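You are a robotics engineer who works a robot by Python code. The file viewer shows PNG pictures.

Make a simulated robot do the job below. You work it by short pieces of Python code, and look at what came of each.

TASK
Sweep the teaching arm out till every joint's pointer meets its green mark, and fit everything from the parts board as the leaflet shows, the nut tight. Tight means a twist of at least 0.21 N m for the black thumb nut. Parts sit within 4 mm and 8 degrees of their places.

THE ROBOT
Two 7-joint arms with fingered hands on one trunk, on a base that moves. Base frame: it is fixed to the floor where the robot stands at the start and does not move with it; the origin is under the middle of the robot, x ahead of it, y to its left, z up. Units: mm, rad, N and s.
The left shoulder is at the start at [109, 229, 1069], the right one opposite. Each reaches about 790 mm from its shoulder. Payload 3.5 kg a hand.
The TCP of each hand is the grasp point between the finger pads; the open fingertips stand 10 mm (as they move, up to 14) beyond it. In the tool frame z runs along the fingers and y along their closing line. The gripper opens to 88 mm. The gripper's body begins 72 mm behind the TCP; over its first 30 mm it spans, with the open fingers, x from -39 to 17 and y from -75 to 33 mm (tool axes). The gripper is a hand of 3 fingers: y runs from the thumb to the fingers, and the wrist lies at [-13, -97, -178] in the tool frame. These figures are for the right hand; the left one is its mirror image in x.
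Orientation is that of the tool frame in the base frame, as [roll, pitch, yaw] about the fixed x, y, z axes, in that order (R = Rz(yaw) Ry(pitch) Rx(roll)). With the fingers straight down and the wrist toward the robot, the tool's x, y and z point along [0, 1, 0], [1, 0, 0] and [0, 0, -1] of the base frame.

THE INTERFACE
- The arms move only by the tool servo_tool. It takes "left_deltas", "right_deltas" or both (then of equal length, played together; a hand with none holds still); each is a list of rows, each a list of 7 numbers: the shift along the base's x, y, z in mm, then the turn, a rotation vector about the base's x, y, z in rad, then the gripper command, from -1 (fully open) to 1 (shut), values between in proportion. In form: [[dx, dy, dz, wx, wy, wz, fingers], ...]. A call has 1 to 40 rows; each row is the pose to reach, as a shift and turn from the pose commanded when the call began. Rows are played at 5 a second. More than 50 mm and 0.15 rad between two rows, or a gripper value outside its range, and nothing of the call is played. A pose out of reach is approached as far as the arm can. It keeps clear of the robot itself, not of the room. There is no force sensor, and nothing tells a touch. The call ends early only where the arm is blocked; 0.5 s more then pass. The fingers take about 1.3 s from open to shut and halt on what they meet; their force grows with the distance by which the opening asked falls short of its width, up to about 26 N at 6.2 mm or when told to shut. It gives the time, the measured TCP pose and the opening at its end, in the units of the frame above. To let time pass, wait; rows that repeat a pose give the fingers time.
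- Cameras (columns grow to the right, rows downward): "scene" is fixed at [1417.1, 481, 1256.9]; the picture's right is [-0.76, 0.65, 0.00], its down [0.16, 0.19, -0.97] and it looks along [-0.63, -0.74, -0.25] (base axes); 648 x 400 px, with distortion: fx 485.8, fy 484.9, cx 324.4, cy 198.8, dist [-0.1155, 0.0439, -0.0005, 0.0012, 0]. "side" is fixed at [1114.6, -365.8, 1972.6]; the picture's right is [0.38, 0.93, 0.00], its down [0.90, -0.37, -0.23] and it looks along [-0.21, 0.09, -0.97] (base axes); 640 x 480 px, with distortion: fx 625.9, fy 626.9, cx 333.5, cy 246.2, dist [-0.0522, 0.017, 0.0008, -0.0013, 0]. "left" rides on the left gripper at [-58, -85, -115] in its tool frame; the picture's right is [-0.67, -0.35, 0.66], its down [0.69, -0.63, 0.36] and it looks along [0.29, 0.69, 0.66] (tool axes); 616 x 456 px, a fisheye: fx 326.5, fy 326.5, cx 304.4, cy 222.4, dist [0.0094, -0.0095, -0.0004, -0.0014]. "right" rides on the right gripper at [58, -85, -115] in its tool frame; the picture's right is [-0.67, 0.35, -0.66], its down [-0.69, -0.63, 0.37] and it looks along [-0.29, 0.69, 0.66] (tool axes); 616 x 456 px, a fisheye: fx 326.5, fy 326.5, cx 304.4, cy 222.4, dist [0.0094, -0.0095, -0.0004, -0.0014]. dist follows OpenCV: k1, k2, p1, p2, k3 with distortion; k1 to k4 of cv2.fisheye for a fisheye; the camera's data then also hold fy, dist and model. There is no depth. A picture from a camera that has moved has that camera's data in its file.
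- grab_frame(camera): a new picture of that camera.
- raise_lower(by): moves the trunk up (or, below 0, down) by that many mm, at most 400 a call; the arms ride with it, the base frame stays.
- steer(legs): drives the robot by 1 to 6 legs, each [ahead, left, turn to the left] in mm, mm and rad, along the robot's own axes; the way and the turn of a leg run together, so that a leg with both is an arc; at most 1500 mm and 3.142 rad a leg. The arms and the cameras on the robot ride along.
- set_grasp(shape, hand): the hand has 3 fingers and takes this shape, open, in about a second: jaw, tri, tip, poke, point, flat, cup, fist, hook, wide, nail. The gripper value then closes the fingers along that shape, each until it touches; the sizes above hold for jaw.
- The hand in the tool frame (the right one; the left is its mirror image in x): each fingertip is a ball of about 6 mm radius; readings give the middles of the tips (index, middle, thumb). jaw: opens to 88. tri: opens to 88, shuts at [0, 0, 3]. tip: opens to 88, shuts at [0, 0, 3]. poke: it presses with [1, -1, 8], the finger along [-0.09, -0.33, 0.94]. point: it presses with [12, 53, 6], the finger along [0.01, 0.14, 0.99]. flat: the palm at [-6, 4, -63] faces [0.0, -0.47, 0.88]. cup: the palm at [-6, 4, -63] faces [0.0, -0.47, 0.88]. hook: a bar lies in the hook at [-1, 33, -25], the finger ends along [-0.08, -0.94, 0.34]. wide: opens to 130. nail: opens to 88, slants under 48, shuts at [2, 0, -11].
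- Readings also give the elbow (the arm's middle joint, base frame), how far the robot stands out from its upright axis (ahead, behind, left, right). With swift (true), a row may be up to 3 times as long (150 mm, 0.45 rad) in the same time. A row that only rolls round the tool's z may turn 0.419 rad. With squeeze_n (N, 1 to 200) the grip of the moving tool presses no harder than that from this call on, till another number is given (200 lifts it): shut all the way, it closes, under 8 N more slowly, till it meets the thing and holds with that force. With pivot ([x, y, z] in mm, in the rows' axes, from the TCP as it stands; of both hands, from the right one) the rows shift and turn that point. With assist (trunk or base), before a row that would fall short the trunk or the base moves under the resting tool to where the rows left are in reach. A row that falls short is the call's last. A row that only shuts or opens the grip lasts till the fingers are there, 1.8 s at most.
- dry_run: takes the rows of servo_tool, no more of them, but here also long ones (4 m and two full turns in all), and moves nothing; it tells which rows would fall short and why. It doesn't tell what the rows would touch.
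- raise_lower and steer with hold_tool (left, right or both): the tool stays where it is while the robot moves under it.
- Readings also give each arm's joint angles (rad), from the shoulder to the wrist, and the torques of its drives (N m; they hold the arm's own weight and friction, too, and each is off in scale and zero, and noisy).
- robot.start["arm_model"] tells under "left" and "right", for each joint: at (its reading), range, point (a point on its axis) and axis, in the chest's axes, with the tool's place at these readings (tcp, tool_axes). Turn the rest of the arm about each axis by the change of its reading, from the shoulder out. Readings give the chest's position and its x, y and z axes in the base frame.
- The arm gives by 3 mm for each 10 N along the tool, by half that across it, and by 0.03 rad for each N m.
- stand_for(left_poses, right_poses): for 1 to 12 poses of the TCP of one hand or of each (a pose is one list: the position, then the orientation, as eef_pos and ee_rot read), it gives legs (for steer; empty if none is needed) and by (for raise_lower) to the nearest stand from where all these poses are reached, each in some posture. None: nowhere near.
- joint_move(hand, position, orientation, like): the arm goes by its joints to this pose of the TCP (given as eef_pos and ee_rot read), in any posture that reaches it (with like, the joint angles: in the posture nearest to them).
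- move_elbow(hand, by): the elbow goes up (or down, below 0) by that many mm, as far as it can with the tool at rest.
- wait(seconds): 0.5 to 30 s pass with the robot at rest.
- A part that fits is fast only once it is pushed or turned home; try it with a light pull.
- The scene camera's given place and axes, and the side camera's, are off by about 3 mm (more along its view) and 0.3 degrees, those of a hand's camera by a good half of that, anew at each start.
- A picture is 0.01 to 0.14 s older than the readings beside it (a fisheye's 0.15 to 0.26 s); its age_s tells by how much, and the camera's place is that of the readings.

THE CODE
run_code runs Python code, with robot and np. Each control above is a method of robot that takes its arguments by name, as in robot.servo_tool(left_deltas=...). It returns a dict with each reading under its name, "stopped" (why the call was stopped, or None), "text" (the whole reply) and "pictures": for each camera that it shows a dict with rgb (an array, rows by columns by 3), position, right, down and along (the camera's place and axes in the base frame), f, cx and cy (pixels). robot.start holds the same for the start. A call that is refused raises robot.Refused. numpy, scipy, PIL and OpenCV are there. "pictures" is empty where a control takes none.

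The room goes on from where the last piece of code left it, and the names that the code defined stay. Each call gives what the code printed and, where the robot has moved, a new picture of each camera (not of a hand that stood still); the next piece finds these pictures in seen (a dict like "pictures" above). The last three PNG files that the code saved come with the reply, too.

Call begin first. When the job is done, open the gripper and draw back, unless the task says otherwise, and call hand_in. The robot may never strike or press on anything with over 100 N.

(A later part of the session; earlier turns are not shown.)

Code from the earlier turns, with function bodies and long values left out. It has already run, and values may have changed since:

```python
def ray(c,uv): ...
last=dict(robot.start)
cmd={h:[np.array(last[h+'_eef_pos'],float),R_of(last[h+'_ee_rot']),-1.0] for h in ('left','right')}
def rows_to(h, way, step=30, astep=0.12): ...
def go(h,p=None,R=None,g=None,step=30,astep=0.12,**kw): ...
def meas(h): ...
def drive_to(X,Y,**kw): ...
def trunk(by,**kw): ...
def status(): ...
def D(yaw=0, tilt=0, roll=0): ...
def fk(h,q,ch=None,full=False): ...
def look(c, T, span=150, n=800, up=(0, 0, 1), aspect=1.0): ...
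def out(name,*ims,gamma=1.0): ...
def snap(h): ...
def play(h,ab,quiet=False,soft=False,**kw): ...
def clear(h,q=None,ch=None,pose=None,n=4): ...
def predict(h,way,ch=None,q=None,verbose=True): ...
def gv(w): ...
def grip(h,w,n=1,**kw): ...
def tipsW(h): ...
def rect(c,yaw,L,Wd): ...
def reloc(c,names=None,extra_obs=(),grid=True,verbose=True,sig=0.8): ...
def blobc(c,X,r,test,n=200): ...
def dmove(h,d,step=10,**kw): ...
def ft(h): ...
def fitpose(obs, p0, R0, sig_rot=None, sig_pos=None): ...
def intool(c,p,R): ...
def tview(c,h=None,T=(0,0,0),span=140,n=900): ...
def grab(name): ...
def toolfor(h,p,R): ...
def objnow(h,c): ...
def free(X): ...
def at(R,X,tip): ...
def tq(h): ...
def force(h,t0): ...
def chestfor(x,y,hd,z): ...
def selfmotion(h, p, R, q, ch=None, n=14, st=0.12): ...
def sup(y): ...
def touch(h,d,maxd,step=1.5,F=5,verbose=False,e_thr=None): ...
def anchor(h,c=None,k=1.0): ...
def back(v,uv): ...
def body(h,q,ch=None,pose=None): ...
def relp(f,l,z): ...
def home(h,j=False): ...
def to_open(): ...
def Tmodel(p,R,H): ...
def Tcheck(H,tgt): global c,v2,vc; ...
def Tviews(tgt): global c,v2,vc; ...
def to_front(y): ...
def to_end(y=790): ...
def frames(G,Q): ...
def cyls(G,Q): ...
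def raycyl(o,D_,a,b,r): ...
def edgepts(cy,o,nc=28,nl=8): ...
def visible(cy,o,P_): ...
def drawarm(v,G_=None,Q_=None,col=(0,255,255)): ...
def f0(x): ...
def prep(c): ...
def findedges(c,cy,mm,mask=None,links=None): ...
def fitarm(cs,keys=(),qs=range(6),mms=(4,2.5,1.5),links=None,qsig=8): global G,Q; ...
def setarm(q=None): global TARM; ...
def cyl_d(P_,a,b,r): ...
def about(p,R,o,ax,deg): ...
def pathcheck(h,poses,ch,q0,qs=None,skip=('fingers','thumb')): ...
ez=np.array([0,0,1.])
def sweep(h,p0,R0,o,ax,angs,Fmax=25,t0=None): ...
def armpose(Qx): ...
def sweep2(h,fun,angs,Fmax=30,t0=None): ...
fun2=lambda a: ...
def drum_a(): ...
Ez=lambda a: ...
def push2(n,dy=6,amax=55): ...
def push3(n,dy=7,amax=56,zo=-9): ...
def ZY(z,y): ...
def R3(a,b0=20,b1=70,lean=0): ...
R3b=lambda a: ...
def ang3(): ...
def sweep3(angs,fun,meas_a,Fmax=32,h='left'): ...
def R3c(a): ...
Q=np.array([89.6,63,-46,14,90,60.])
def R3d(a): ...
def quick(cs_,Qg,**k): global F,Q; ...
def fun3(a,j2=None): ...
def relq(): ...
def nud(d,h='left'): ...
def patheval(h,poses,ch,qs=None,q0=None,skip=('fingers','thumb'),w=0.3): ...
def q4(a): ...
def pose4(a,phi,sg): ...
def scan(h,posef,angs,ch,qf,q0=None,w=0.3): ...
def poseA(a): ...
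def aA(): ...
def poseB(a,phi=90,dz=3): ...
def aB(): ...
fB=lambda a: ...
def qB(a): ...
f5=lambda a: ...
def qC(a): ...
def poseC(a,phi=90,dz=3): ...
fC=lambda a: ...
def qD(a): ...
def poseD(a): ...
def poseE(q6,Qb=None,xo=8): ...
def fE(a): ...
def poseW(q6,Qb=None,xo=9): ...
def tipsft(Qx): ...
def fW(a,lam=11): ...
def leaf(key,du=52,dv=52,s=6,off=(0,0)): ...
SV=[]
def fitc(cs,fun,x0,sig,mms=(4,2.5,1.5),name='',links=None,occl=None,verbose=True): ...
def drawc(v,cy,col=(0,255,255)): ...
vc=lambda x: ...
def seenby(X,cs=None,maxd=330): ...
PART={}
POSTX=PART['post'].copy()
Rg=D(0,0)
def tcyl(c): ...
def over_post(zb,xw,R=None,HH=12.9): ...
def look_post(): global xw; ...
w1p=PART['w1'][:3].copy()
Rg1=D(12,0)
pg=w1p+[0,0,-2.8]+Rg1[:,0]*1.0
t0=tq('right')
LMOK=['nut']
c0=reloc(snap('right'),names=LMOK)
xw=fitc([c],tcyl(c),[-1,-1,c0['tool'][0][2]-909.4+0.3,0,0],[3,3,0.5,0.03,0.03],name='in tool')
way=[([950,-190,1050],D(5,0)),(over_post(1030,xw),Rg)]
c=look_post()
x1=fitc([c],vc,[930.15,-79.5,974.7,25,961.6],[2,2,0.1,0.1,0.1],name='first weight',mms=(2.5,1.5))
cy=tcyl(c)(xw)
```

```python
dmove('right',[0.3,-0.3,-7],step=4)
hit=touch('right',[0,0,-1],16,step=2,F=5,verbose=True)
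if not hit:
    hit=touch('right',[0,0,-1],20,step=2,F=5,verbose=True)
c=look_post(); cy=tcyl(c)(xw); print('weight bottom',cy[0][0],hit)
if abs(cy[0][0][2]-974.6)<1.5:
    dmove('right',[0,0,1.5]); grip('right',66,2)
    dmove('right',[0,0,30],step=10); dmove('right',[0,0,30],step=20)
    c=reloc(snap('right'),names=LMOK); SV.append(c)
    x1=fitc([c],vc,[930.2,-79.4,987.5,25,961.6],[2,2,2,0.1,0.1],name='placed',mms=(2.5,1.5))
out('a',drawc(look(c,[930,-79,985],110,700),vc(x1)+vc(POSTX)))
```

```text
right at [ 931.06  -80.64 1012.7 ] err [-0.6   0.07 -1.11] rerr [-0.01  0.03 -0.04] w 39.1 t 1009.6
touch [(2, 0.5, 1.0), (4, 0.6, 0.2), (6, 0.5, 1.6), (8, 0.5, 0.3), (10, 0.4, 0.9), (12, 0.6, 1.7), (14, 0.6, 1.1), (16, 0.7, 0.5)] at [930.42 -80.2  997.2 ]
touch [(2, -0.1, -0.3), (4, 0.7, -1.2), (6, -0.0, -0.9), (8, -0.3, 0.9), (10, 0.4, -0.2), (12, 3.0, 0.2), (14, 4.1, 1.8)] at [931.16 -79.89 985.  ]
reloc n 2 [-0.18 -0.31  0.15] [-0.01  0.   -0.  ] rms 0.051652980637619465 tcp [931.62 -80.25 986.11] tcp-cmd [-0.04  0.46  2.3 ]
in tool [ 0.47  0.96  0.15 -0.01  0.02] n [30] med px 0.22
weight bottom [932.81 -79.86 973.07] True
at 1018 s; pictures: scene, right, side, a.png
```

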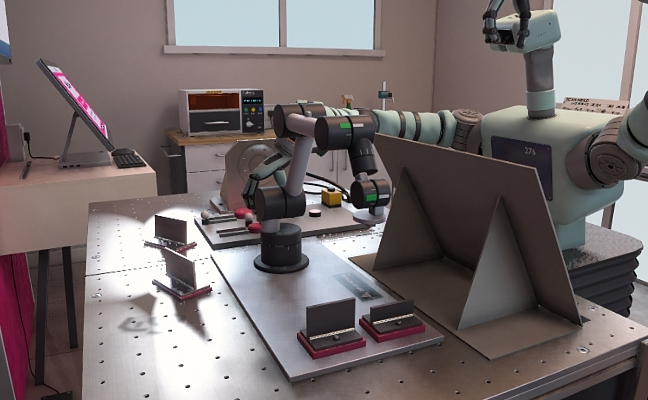

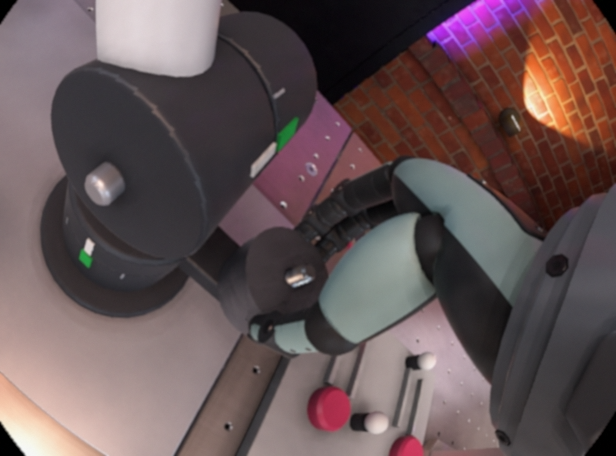

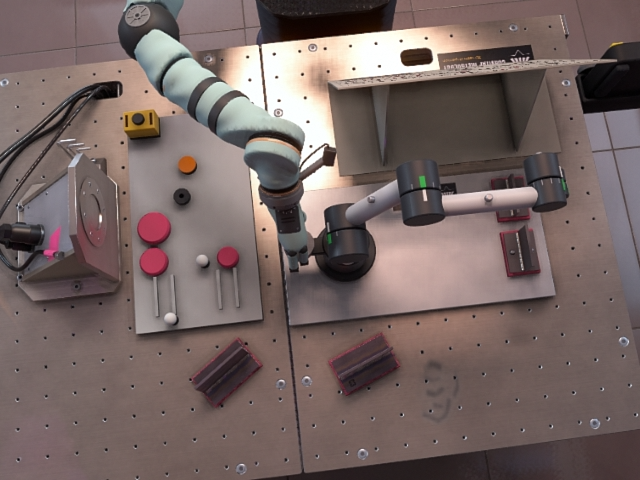

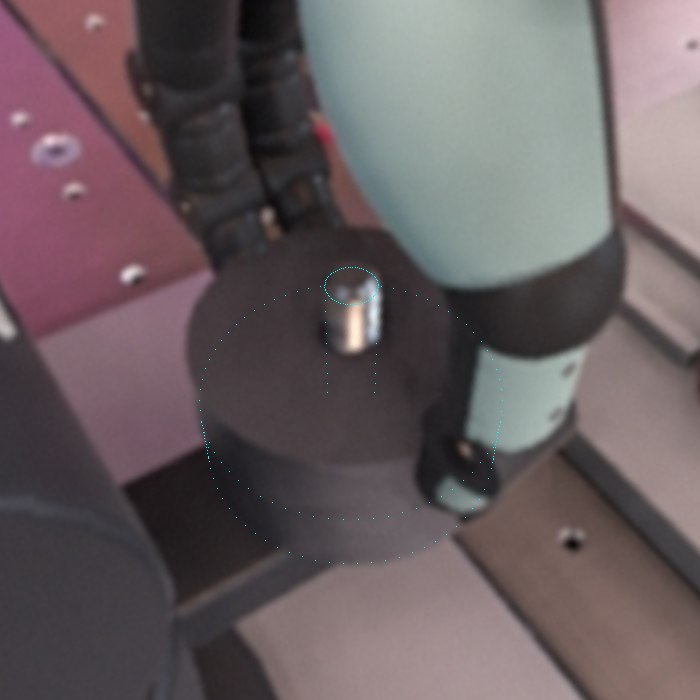

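```python
dmove('right',[0,0,1.5]); grip('right',66,2)
dmove('right',[0,0,30],step=10); dmove('right',[0,0,30],step=20)
c=reloc(snap('right'),names=LMOK); SV.append(c)
x1=fitc([c],vc,[930.2,-79.4,987.5,25,961.6],[2,2,2,0.1,0.1],name='placed',mms=(2.5,1.5))
cs=grab('scene'); cl=grab('left')
# closer look at the nut
out('a',drawc(look(c,[930,-79,985],110,600),vc(x1)+vc(POSTX)),look(SV[0],PART['nut'][:3],60,600),look(SV[1],PART['nut'][:3],60,600),gamma=0.7)
```

```text
right at [931.16 -79.89 985.2 ] err [-0.5   0.83 -0.11] rerr [ 0.05 -0.09  0.02] w 39.4 t 1018.7
right at [931.05 -80.23 985.  ] err [-0.61  0.48 -0.31] rerr [ 0.05 -0.09  0.02] w 66.9 t 1020.2
right at [ 931.27  -76.63 1013.7 ] err [-0.39  4.08 -1.61] rerr [ 0.05 -0.09  0.02] w 67.0 t 1021.8
right at [ 932.1   -78.79 1044.5 ] err [ 0.43  1.93 -0.81] rerr [-0.01  0.03 -0.04] w 67.0 t 1022.7
reloc n 4 [0.4  0.16 0.28] [ 0.   -0.03 -0.01] rms 0.1924629494102529 tcp [ 931.72  -78.47 1045.24] tcp-cmd [ 0.06  2.24 -0.07]
placed [930.32 -78.61 988.47  25.01 961.6 ] n [40] med px 0.15
at 1023 s; pictures: scene, right, side, a.png
```

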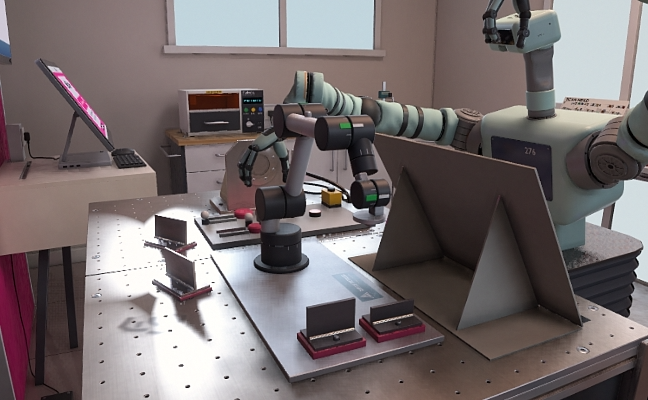

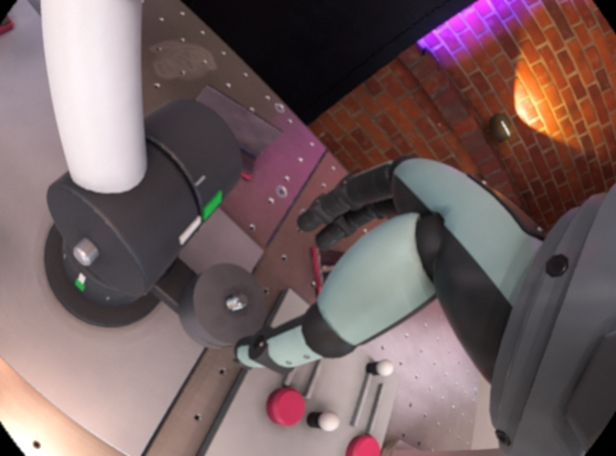

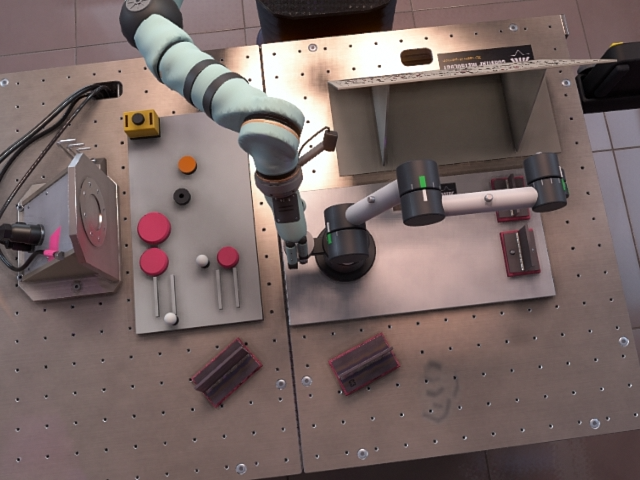

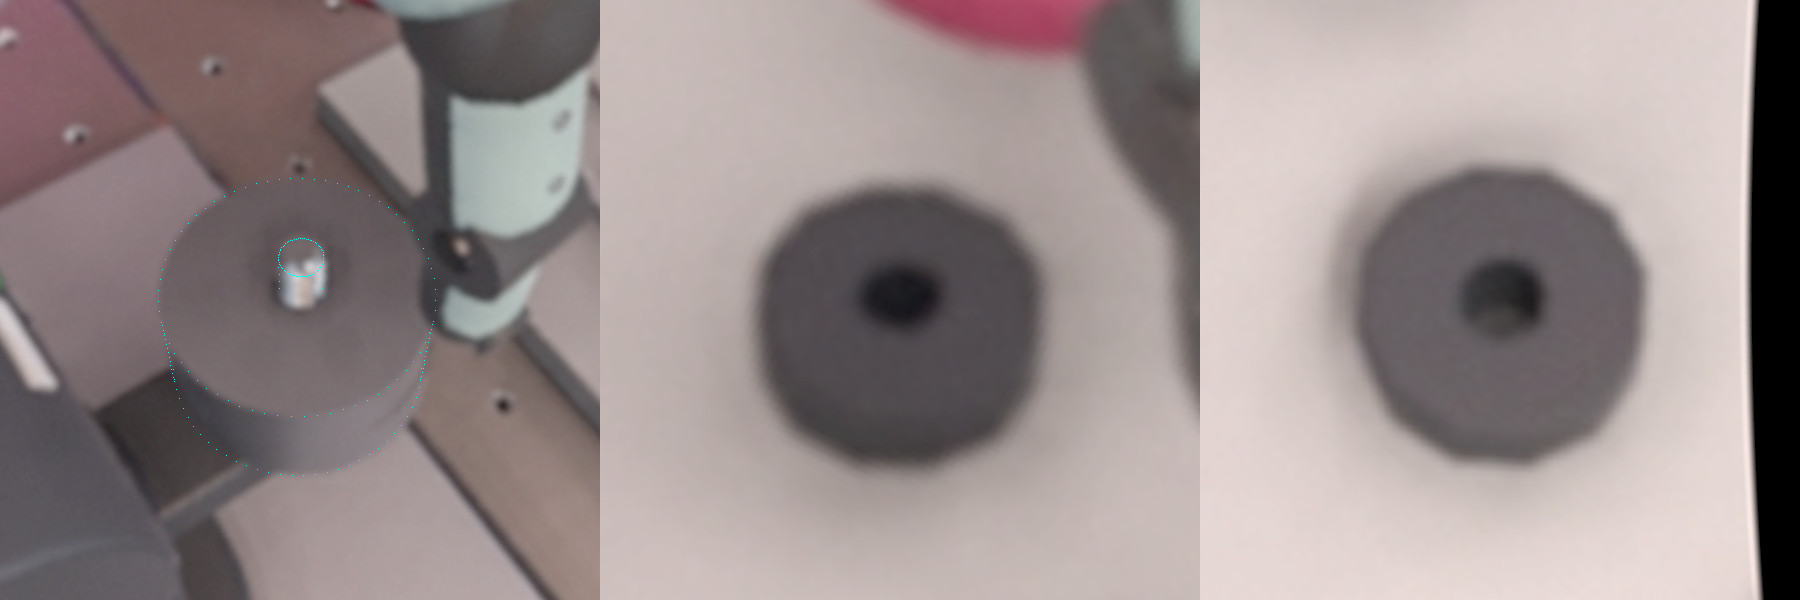

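```python
LMOK=[]
pn=np.array([930.2,-79.2,1003.])
yaws=[0,20,40,60,80,100,120,140]
for by,zc in ((32,1098),(-60,1098),(-60,1160),(100,1098)):
    print(by,zc,scan('right',lambda a:(pn,D(a,0)),yaws,chestfor(220,by,0,zc),lambda a:Q,q0=last['right_joint angles']))
print(scan('right',lambda a:(pn,D(a,0)),[0,-10,-20,-30],None,lambda a:Q,q0=last['right_joint angles']))
```

```text
32 1098 0:m1.0/q6-1.5/c53 20:m1.0/q6-1.4/c78 40:m0.8/q6-1.4/c90 60:m0.4/q6-1.6/c97 80:Xm0.4/q6-1.9/c95 100:Xm0.4/q6-2.3/c93 120:Xm0.4/q6-2.5/c72 140:Xm0.2/q6-2.6/c51
-60 1098 0:m0.8/q6-1.5/c53 20:m0.8/q6-1.4/c78 40:m0.7/q6-1.4/c90 60:Xm0.2/q6-1.5/c96 80:Xm0.0/q6-1.7/c88 100:Xm0.0/q6-2.0/c86 120:Xm0.0/q6-2.2/c88 140:Xm0.0/q6-2.1/c73
-60 1160 0:m0.6/q6-1.3/c53 20:m0.6/q6-1.2/c78 40:m0.3/q6-1.2/c90 60:Xm0.4/q6-1.4/c90 80:Xm0.4/q6-1.7/c86 100:Xm0.4/q6-2.0/c91 120:Xm0.4/q6-2.2/c96 140:Xm0.4/q6-2.4/c77
100 1098 0:m1.1/q6-1.5/c53 20:m1.0/q6-1.4/c78 40:m0.8/q6-1.5/c90 60:m0.4/q6-1.7/c97 80:Xm0.4/q6-2.0/c96 100:Xm0.4/q6-2.4/c90 120:Xm0.3/q6-2.6/c60 140:Xm0.2/q6-2.7/c51
0:m1.0/q6-1.5/c53 -10:m1.0/q6-1.6/c37 -20:m1.0/q6-1.7/c20 -30:m0.9/q6-1.8/c5
at 1023 s; pictures: none, as the robot has not moved
```

```python
nutp=np.array([801.2,-280.7,908.8]); Rn=D(5,0)
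pg=nutp+[0,0,-1.5]+Rn[:,0]*1.2
way=[([880,-170,1060],Rn),(pg+[0,0,110],Rn),(pg+[0,0,45],Rn)]
predict('right',way+[(pg,Rn)])
play('right',rows_to('right',[(way[0][0],Rn,gv(46))]+way[1:]))
c=reloc(snap('right'),names=[]); anchor('right',c,0.8); SV.append(c)
xn=fitc([SV[0],SV[1],c],lambda x:[(np.array([x[0],x[1],x[4]]),np.array([x[0],x[1],x[2]]),x[3])],[801.2,-280.7,908.8,14.5,899],[3,3,3,1,3],name='nut')
out('a',drawc(look(c,nutp,70,600),vc(xn)),look(c,nutp,70,600),c,gamma=0.7)
```

```text
pred right err 0.0 margin 0.7 q [ 1.2   1.39 -0.99  1.81  1.47 -1.17  1.06] elbow [ 467.78 -460.79 1103.64] [(9, 'fingers', 'table'), (14, 'thumb', 'table'), (60, 'wrist', 'fixture'), (62, 'fingers', 'tarm')]
right at [ 801.77 -279.86  950.2 ] err [ 0.68 -0.35 -2.1 ] rerr [ 0.33  0.12 -0.44] w 45.7 t 1026.4
reloc n 3 [0.87 0.07 1.54] [ 0.02 -0.02 -0.01] rms 0.09831301114324043 tcp [ 802.53 -279.46  951.81] tcp-cmd [ 1.43  0.05 -0.49]
nut [ 801.53 -281.    908.36   14.56  899.91] n [51, 53, 50] med px 0.19
at 1027 s; pictures: scene, right, side, a.png
```

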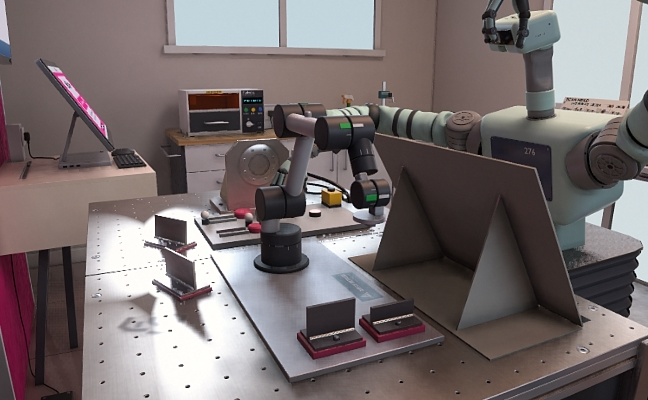

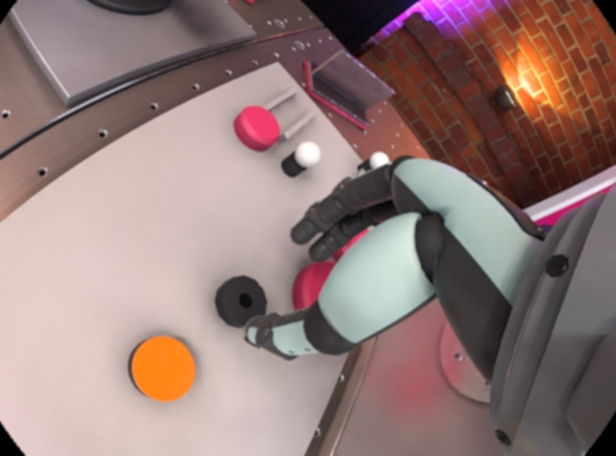

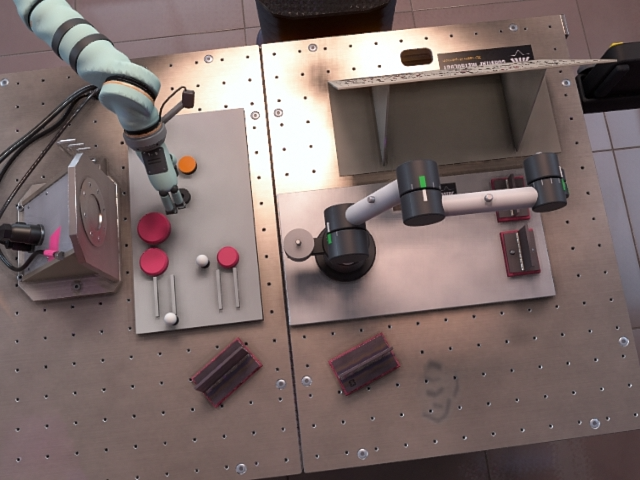

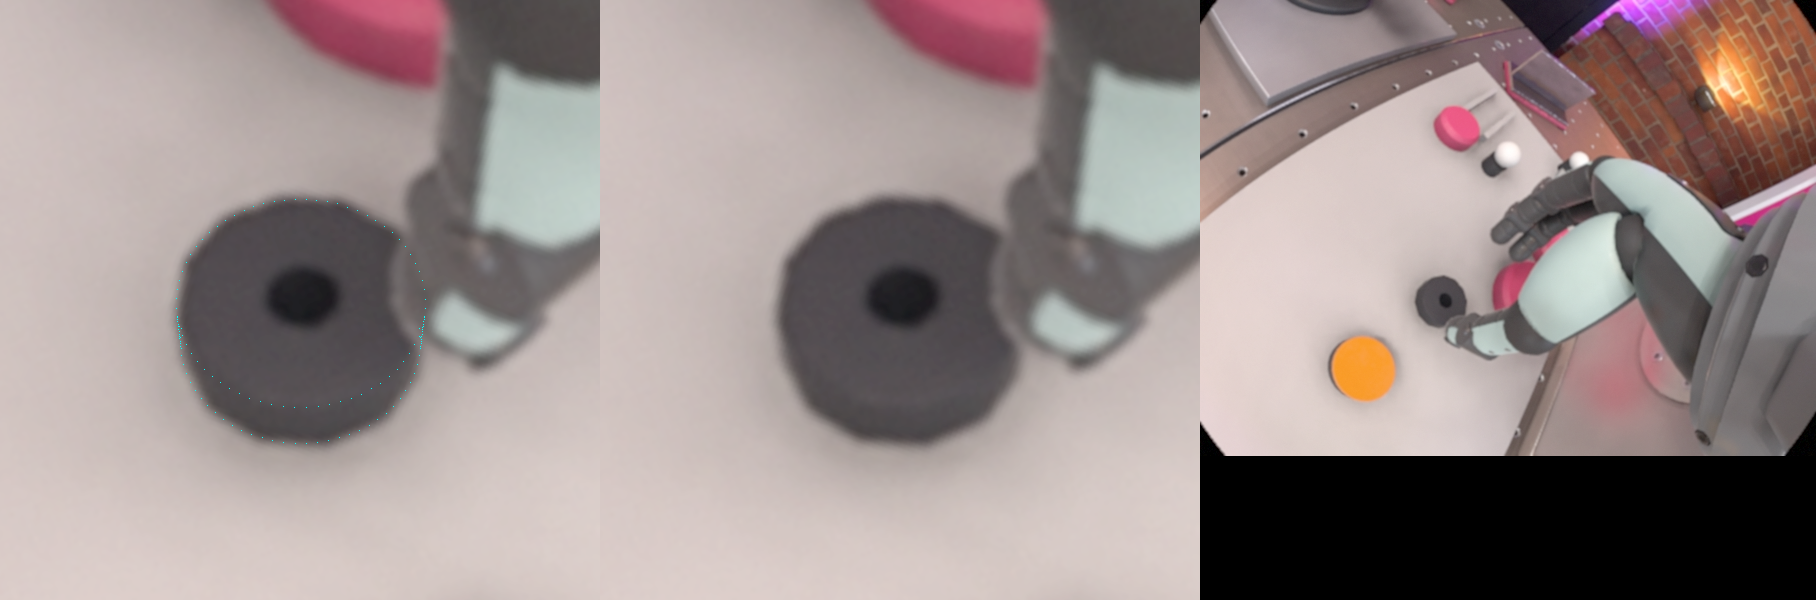

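```python
pg=np.array([801.4,-280.9,907.0])+Rn[:,0]*1.2
go('right',pg+[0,0,15],step=15); c=reloc(snap('right'),names=[]); anchor('right',c,0.7)
t0=tq('right'); go('right',pg,step=6); print(force('right',t0))
grip('right',10,2,squeeze_n=7); ft('right')
c0=reloc(snap('right'),names=[]); zt=c0['tool'][0][2]-908.4; print('top in tool z',zt)
dmove('right',[0,0,24],step=8); dmove('right',[0,0,50],step=20); ft('right')
c=snap('right'); HH,RR=8.5,14.5
xw=fitc([c],tcyl(c),[-1,-1,zt,0,0],[3,3,0.5,0.05,0.05],name='in tool')
out('a',drawc(tview(c,span=80,n=700),tcyl(c)(xw)),tview(c0,span=80,n=700),look(grab('scene'),c['tool'][0],100,500),gamma=0.7)
```

```text
right at [ 800.47 -280.02  920.8 ] err [-0.83 -0.32 -1.2 ] rerr [ 0.16 -0.13 -0.02] w 45.7 t 1027.7
reloc n 2 [-0.14  0.45  0.35] [ 0.01  0.   -0.  ] rms 0.09963253349121831 tcp [ 800.6  -278.84  922.29] tcp-cmd [-0.69  0.86  0.29]
right at [ 802.24 -278.58  908.4 ] err [0.94 1.12 1.4 ] rerr [-0.05  0.04  0.01] w 45.7 t 1029.2
[ 1.31  0.5  -1.55]
right at [ 802.24 -278.58  908.4 ] err [0.94 1.12 1.4 ] rerr [-0.05  0.04  0.01] w 23.3 t 1030.4
right tips [[4.9, 16.9, 3.3], [-9.5, 17.0, 3.3], [0.3, -17.9, 1.8]] w 23.3 tq [10.67, 7.1, 6.38, 0.14, -0.17, 0.14, -0.01]
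no landmarks
top in tool z 0.4870695820396804
right at [ 802.16 -279.75  930.2 ] err [ 0.86 -0.04 -0.8 ] rerr [-0.04 -0.08  0.01] w 23.2 t 1031.8
right at [ 801.26 -279.9   981.  ] err [-0.03 -0.19 -0.  ] rerr [-0.06  0.11 -0.1 ] w 22.9 t 1032.9
right tips [[4.9, 16.9, 3.3], [-9.5, 17.0, 3.3], [1.3, -17.5, 2.1]] w 22.9 tq [10.83, 5.79, 6.6, -0.63, -0.11, 0.1, -0.07]
in tool [-1.8   1.29  4.18 -0.35  0.54] n [50] med px 0.26
at 1033 s; pictures: scene, right, side, a.png
```

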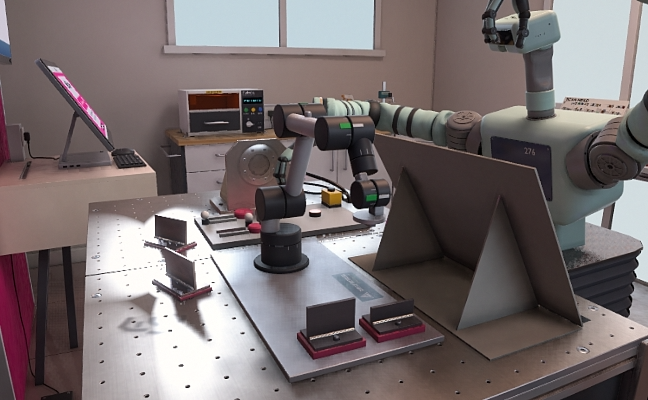

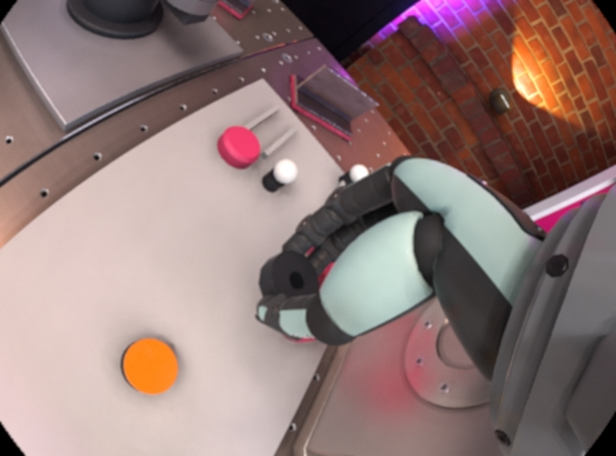

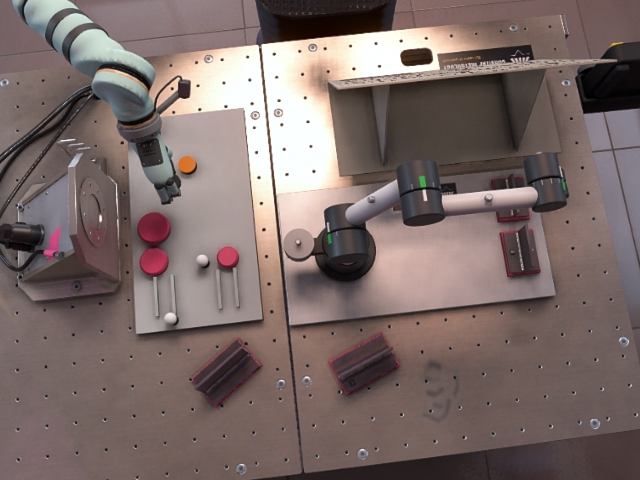

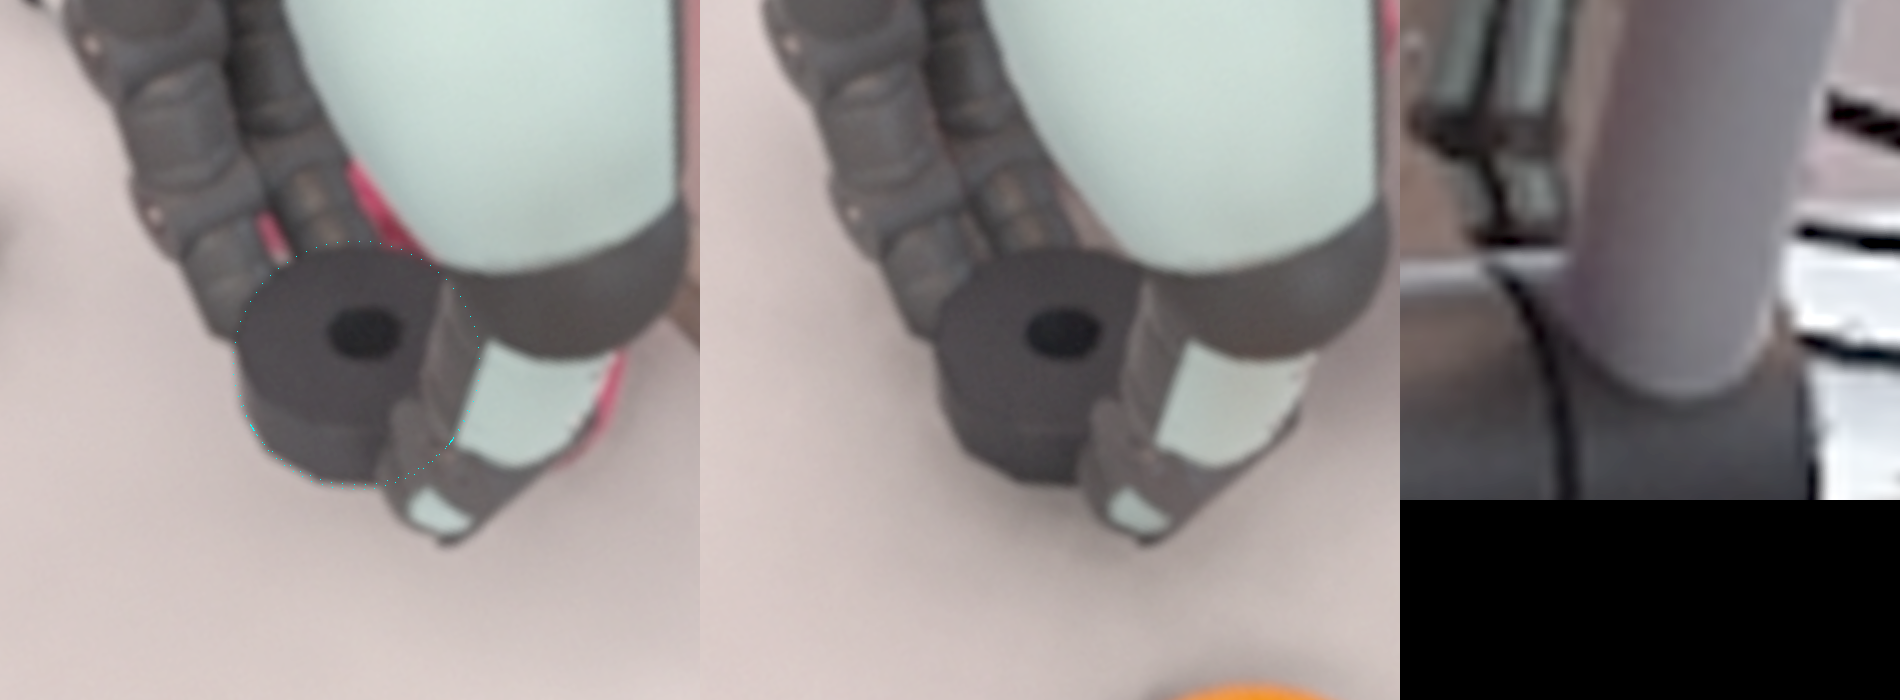

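```python
def tpt(c,v,uv,z):
    p,R=c['tool']; o=R.T@(v['position']-p); d=R.T@ray(v,np.array(uv,float)); return o+d*(z-o[2])/d[2]
v=tview(c,span=80,n=700)
for z_ in (-1,0,0.5,1): print(tpt(c,v,(364,333),z_))
def nutfun(c):
    p,R=c['tool']
    def fun(x):
        t=p+R@x[:3]; return [(t+R[:,2]*x[3],t,14.6)]
    return fun
xw=fitc([c],nutfun(c),list(tpt(c,v,(364,333),0))+[9],[0.5,0.5,1,2],mms=(2,1.2))
out('a',drawc(tview(c,span=80,n=700),nutfun(c)(xw)),gamma=0.7)
```

```text
[-2.29  0.47 -1.  ]
[-2.82  1.24  0.  ]
[-3.08  1.63  0.5 ]
[-3.35  2.02  1.  ]
 [-3.19  2.7   1.15 10.  ] n [49] med px 0.25
at 1033 s; pictures: a.png
```

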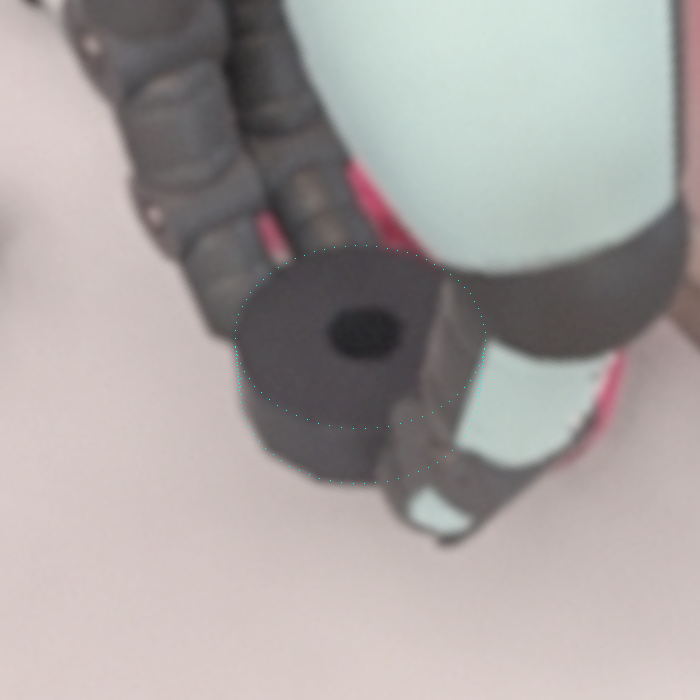

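```python
xnut=np.array([-2.4,0.5,-0.9]); NH=12.2
def nutpose(zb,yaw,dxy=(0,0)):
    R=D(yaw,0); return np.array([POSTX[0]+dxy[0],POSTX[1]+dxy[1],zb+NH])-R@xnut,R
way=[([860,-200,1050],D(20,0)),nutpose(1030,50)]
predict('right',way+[nutpose(990,50)])
play('right',rows_to('right',way))
WST=np.array([930.15,-79.4,987.7,25,961.6])
def locw(c,verbose=True):
    # correct the camera by the weights' outline (known place)
    x=fitc([c],vc,WST,[2,2,0.05,0.05,0.05],mms=(3,1.5),verbose=False); d=np.r_[WST[:2]-x[:2],0]
    if verbose: print('weights seen off by',-d.round(2))
    return d
c=reloc(snap('right'),names=[]); d=locw(c); anchor('right',c,0.8)
go('right',*nutpose(1007,50),step=10)
c=reloc(snap('right'),names=[]); d=locw(c)
p,R=c['tool']; print('nut top',p+R@xnut,'with weights',p+R@xnut+d)
out('a',drawc(look(c,[930,-79,995],100,700),vc(WST)+vc(POSTX)+[(p+R@(xnut+[0,0,10]),p+R@xnut,14.6)]),look(grab('left'),[930,-79,995],150,500),gamma=0.7)
```

```text
pred right err 0.0 margin 0.63 q [ 1.68  0.61 -0.87  0.74  1.97 -1.46 -0.02] elbow [ 611.1  -254.52 1116.24] [(8, 'fingers', 'tarm'), (20, 'thumb', 'tarm'), (27, 'palm', 'tarm'), (75, 'wrist', 'fixture')]
right at [ 929.27  -75.43 1041.1 ] err [ 1.28  2.78 -0.2 ] rerr [-0.3  -0.12  0.28] w 22.3 t 1035.8
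reloc n 6 [-0.7  -0.49  0.83] [-0.02  0.01 -0.06] rms 0.27539325978635754 tcp [ 929.11  -77.11 1042.6 ] tcp-cmd [1.12 1.1  1.3 ]
weights seen off by [-0.06  0.32 -0.  ]
right at [ 927.18  -78.32 1016.  ] err [-0.81 -0.11 -2.3 ] rerr [-0.13  0.26  0.05] w 22.3 t 1037.8
reloc n 5 [-0.04  0.21  0.6 ] [-0.    0.01  0.01] rms 0.18952079814128478 tcp [ 926.94  -78.68 1017.56] tcp-cmd [-1.06 -0.47 -0.74]
weights seen off by [ 0.54  0.91 -0.  ]
nut top [ 929.1   -79.84 1018.45] with weights [ 928.56  -80.75 1018.45]
at 1038 s; pictures: scene, right, side, a.png
```

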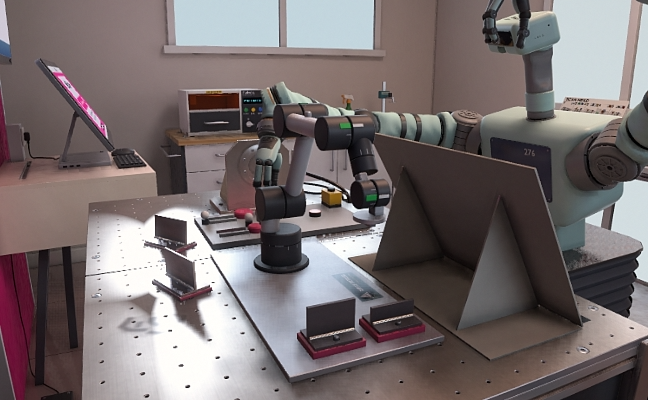

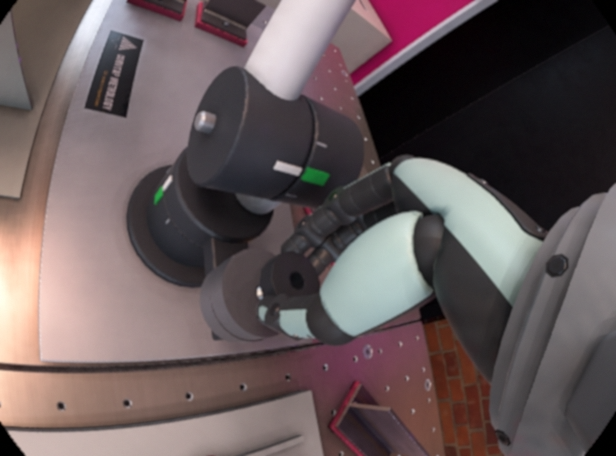

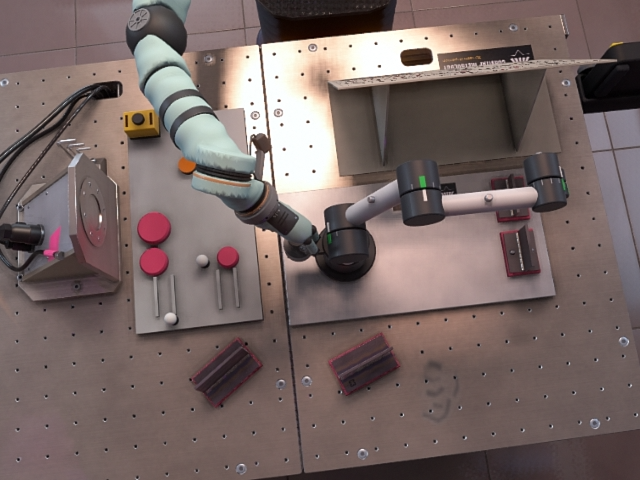

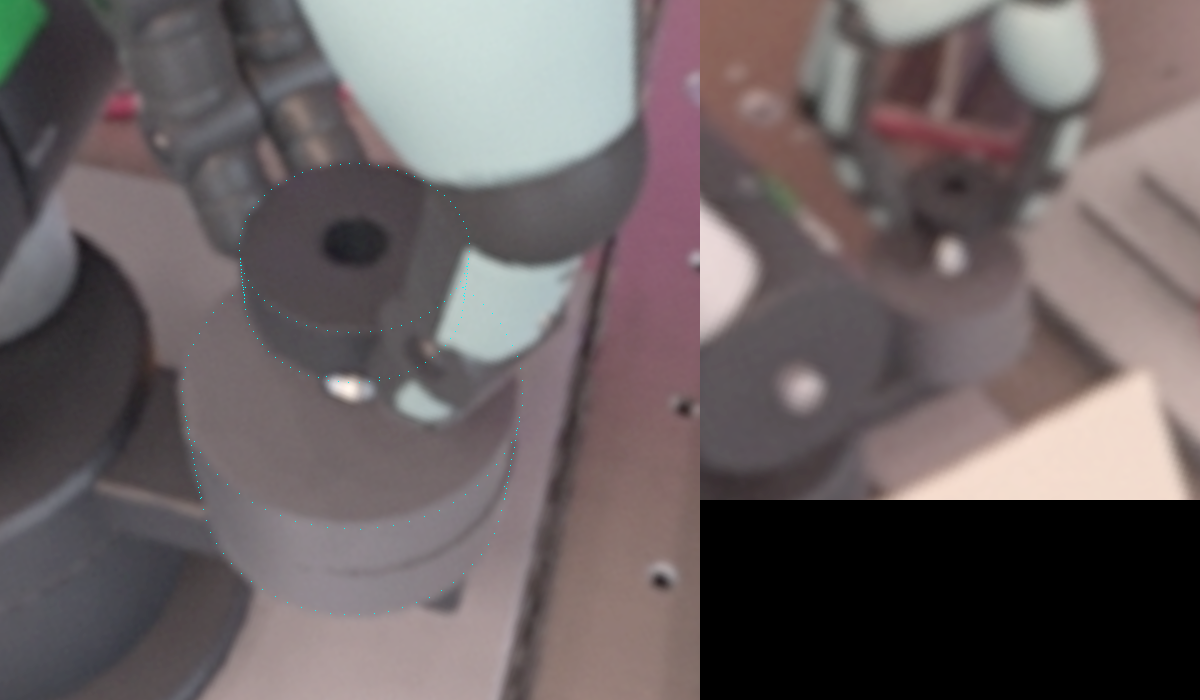

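```python
WST[2]=988.3
d=locw(c); e=np.r_[POSTX[:2]-(p+R@xnut+d)[:2],0]; print(e)
dmove('right',e+[0,0,-4],step=3)
c=reloc(snap('right'),names=[]); d=locw(c); p,R=c['tool']; e=np.r_[POSTX[:2]-(p+R@xnut+d)[:2],0]; print(e,(p+R@xnut)[2])
dmove('right',e*0.6+[0,0,-0.5])
hit=touch('right',[0,0,-1],16,step=1,F=4,verbose=True)
c=reloc(snap('right'),names=[]); d=locw(c); p,R=c['tool']; print('nut top',p+R@xnut+d); ft('right')
out('a',drawc(look(c,[930,-79,995],100,700),vc(WST)+vc(POSTX)+[(p+R@(xnut+[0,0,10]),p+R@xnut,14.6)]),look(grab('left'),[930,-79,995],150,500),gamma=0.7)
```

```text
weights seen off by [ 0.33  0.82 -0.  ]
[1.38 1.29 0.  ]
right at [ 928.75  -77.97 1012.2 ] err [-0.63 -1.05 -2.1 ] rerr [-0.13  0.26  0.05] w 22.3 t 1039.0
reloc n 5 [-0.66 -0.32  0.82] [-0.02  0.   -0.04] rms 0.13249459541890382 tcp [ 928.02  -77.67 1013.49] tcp-cmd [-1.35 -0.75 -0.81]
weights seen off by [ 0.6   0.84 -0.  ]
[0.57 0.31 0.  ] 1014.384971483389
right at [ 928.68  -78.1  1012.2 ] err [-1.04 -1.36 -1.6 ] rerr [-0.05  0.34  0.05] w 22.3 t 1039.8
touch [(1, 0.1, 1.2), (2, 0.3, 0.1), (3, -0.4, 0.2), (4, -0.0, 0.4), (5, 0.4, 0.2), (6, 0.1, 0.7), (7, 0.5, 0.8), (8, 0.2, 0.7), (9, 2.0, 1.6), (10, 3.7, 2.4)] at [ 928.65  -77.27 1004.6 ]
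reloc n 6 [0.2  0.47 0.22] [ 0.01 -0.02 -0.07] rms 0.14183995668288082 tcp [ 928.51  -77.27 1004.92] tcp-cmd [-1.21 -0.54  1.12]
weights seen off by [ 0.7   0.92 -0.  ]
nut top [ 929.97  -79.35 1005.82]
right tips [[5.2, 15.8, 2.2], [-9.5, 17.0, 3.3], [-0.1, -18.5, 1.4]] w 22.4 tq [14.86, 3.14, 3.32, 1.73, 0.41, 0.01, -0.01]
at 1045 s; pictures: scene, right, side, a.png
```

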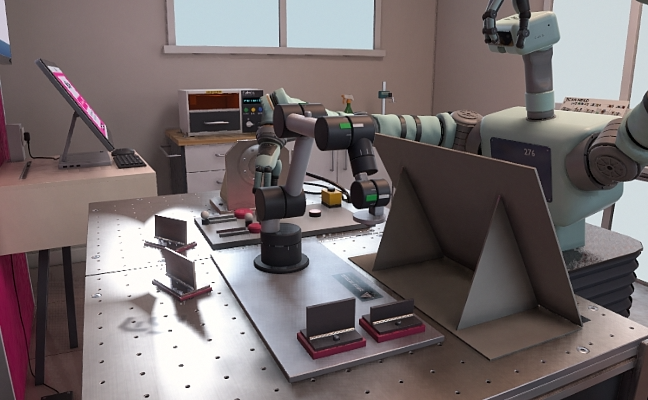

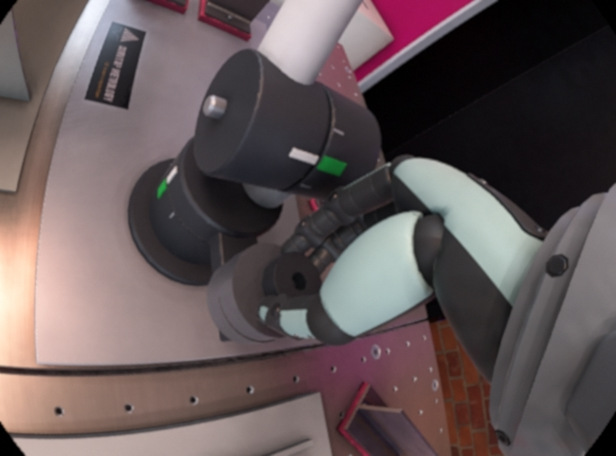

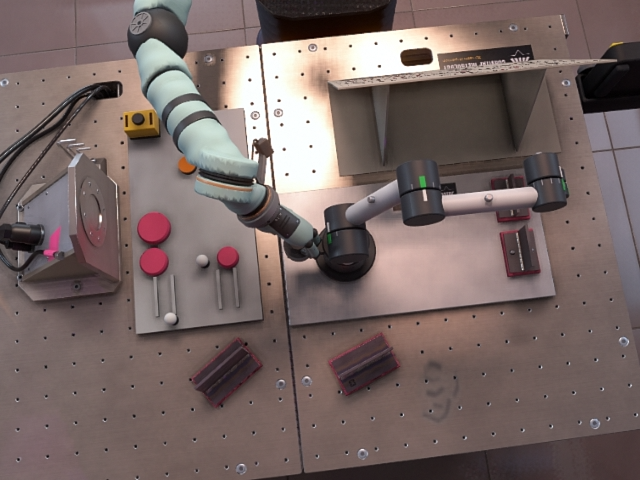

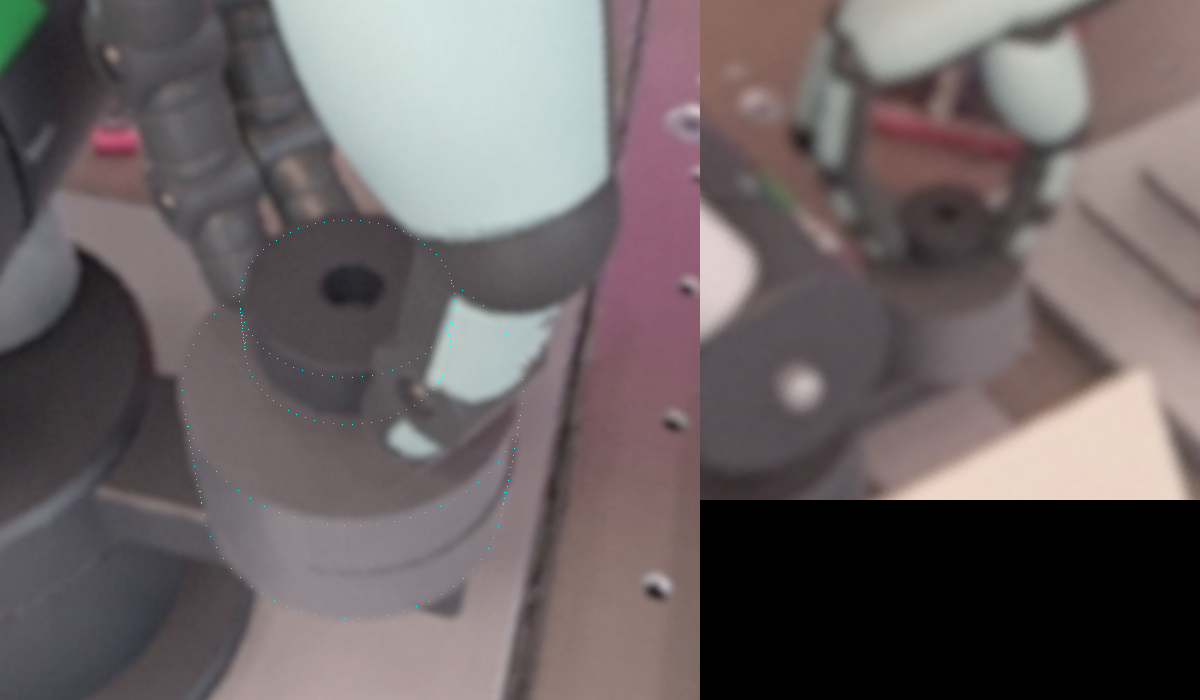

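```python
def wrench(h,t0):
    p,R,pts,axs=fk(h,last[h+'_joint angles'],full=True); J=np.c_[np.cross(axs,p-pts)/1000,axs]
    w=1/np.array([.8,.6,.4,.4,.12,.12,.03]); 
    A=np.vstack([J*w[:,None],np.diag([1/10,1/10,1/10,1/0.3,1/0.3,1/1.])]); return np.linalg.lstsq(A,np.r_[(tq(h)-t0)*w,np.zeros(6)],rcond=None)[0]
pc,Rc_=cmd['right'][0].copy(),cmd['right'][1].copy(); AXN=pc+Rc_@xnut
t0=tq('right')
for a in (8,18,28,38,48,58):
    p,R=about(pc,Rc_,AXN,ez,-a); go('right',p,R,quiet=True)
    print(a,'err',(meas('right')[0]-p).round(1),'tq',tq('right')[4:],last['right_fingertips'],last['right_grip_width'])
c=reloc(snap('right'),names=[]); d=locw(c); p,R=c['tool']; print('nut top',p+R@xnut+d)
out('a',drawc(look(c,[930,-79,995],100,700),vc(WST)+vc(POSTX)+[(p+R@(xnut+[0,0,10]),p+R@xnut,14.6)]),look(grab('left'),[930,-79,995],150,500),gamma=0.7)
```

```text
8 err [-2.5  0.8 -0.7] tq [0.66 0.05 0.01] [[5.2, 15.8, 2.2], [-9.5, 17.0, 3.3], [-0.7, -17.5, 2.5]] 22.4
18 err [-1.5 -0.3 -0.6] tq [ 0.21 -0.02 -0.01] [[5.2, 15.8, 2.2], [-9.5, 17.0, 3.3], [-0.7, -17.5, 2.5]] 22.3
28 err [-1.3 -0.7 -1.3] tq [ 0.39 -0.01 -0.01] [[5.5, 14.4, 2.3], [-9.5, 17.0, 3.3], [0.7, -18.3, 1.7]] 23.9
38 err [-1.1 -1.2 -1.1] tq [ 0.42 -0.02  0.06] [[5.9, 16.7, 3.7], [-9.8, 16.6, 4.1], [0.5, -17.8, 2.9]] 21.2
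48 err [-1.2  0.9 -1.1] tq [ 0.23  0.11 -0.01] [[5.9, 16.7, 3.7], [-10.1, 17.5, 3.2], [0.9, -16.7, 1.6]] 22.3
58 err [-1.3  1.  -1.2] tq [ 0.31  0.   -0.03] [[5.9, 16.7, 3.7], [-10.1, 17.5, 3.2], [0.9, -16.7, 1.6]] 22.8
reloc n 2 [ 0.21 -1.15  0.86] [-0.03 -0.    0.01] rms 0.16094026356399693 tcp [ 930.35  -75.88 1004.16] tcp-cmd [-1.37 -0.43  0.36]
weights seen off by [-0.05  0.39 -0.  ]
nut top [ 930.56  -78.71 1005.07]
at 1050 s; pictures: scene, right, side, a.png
```

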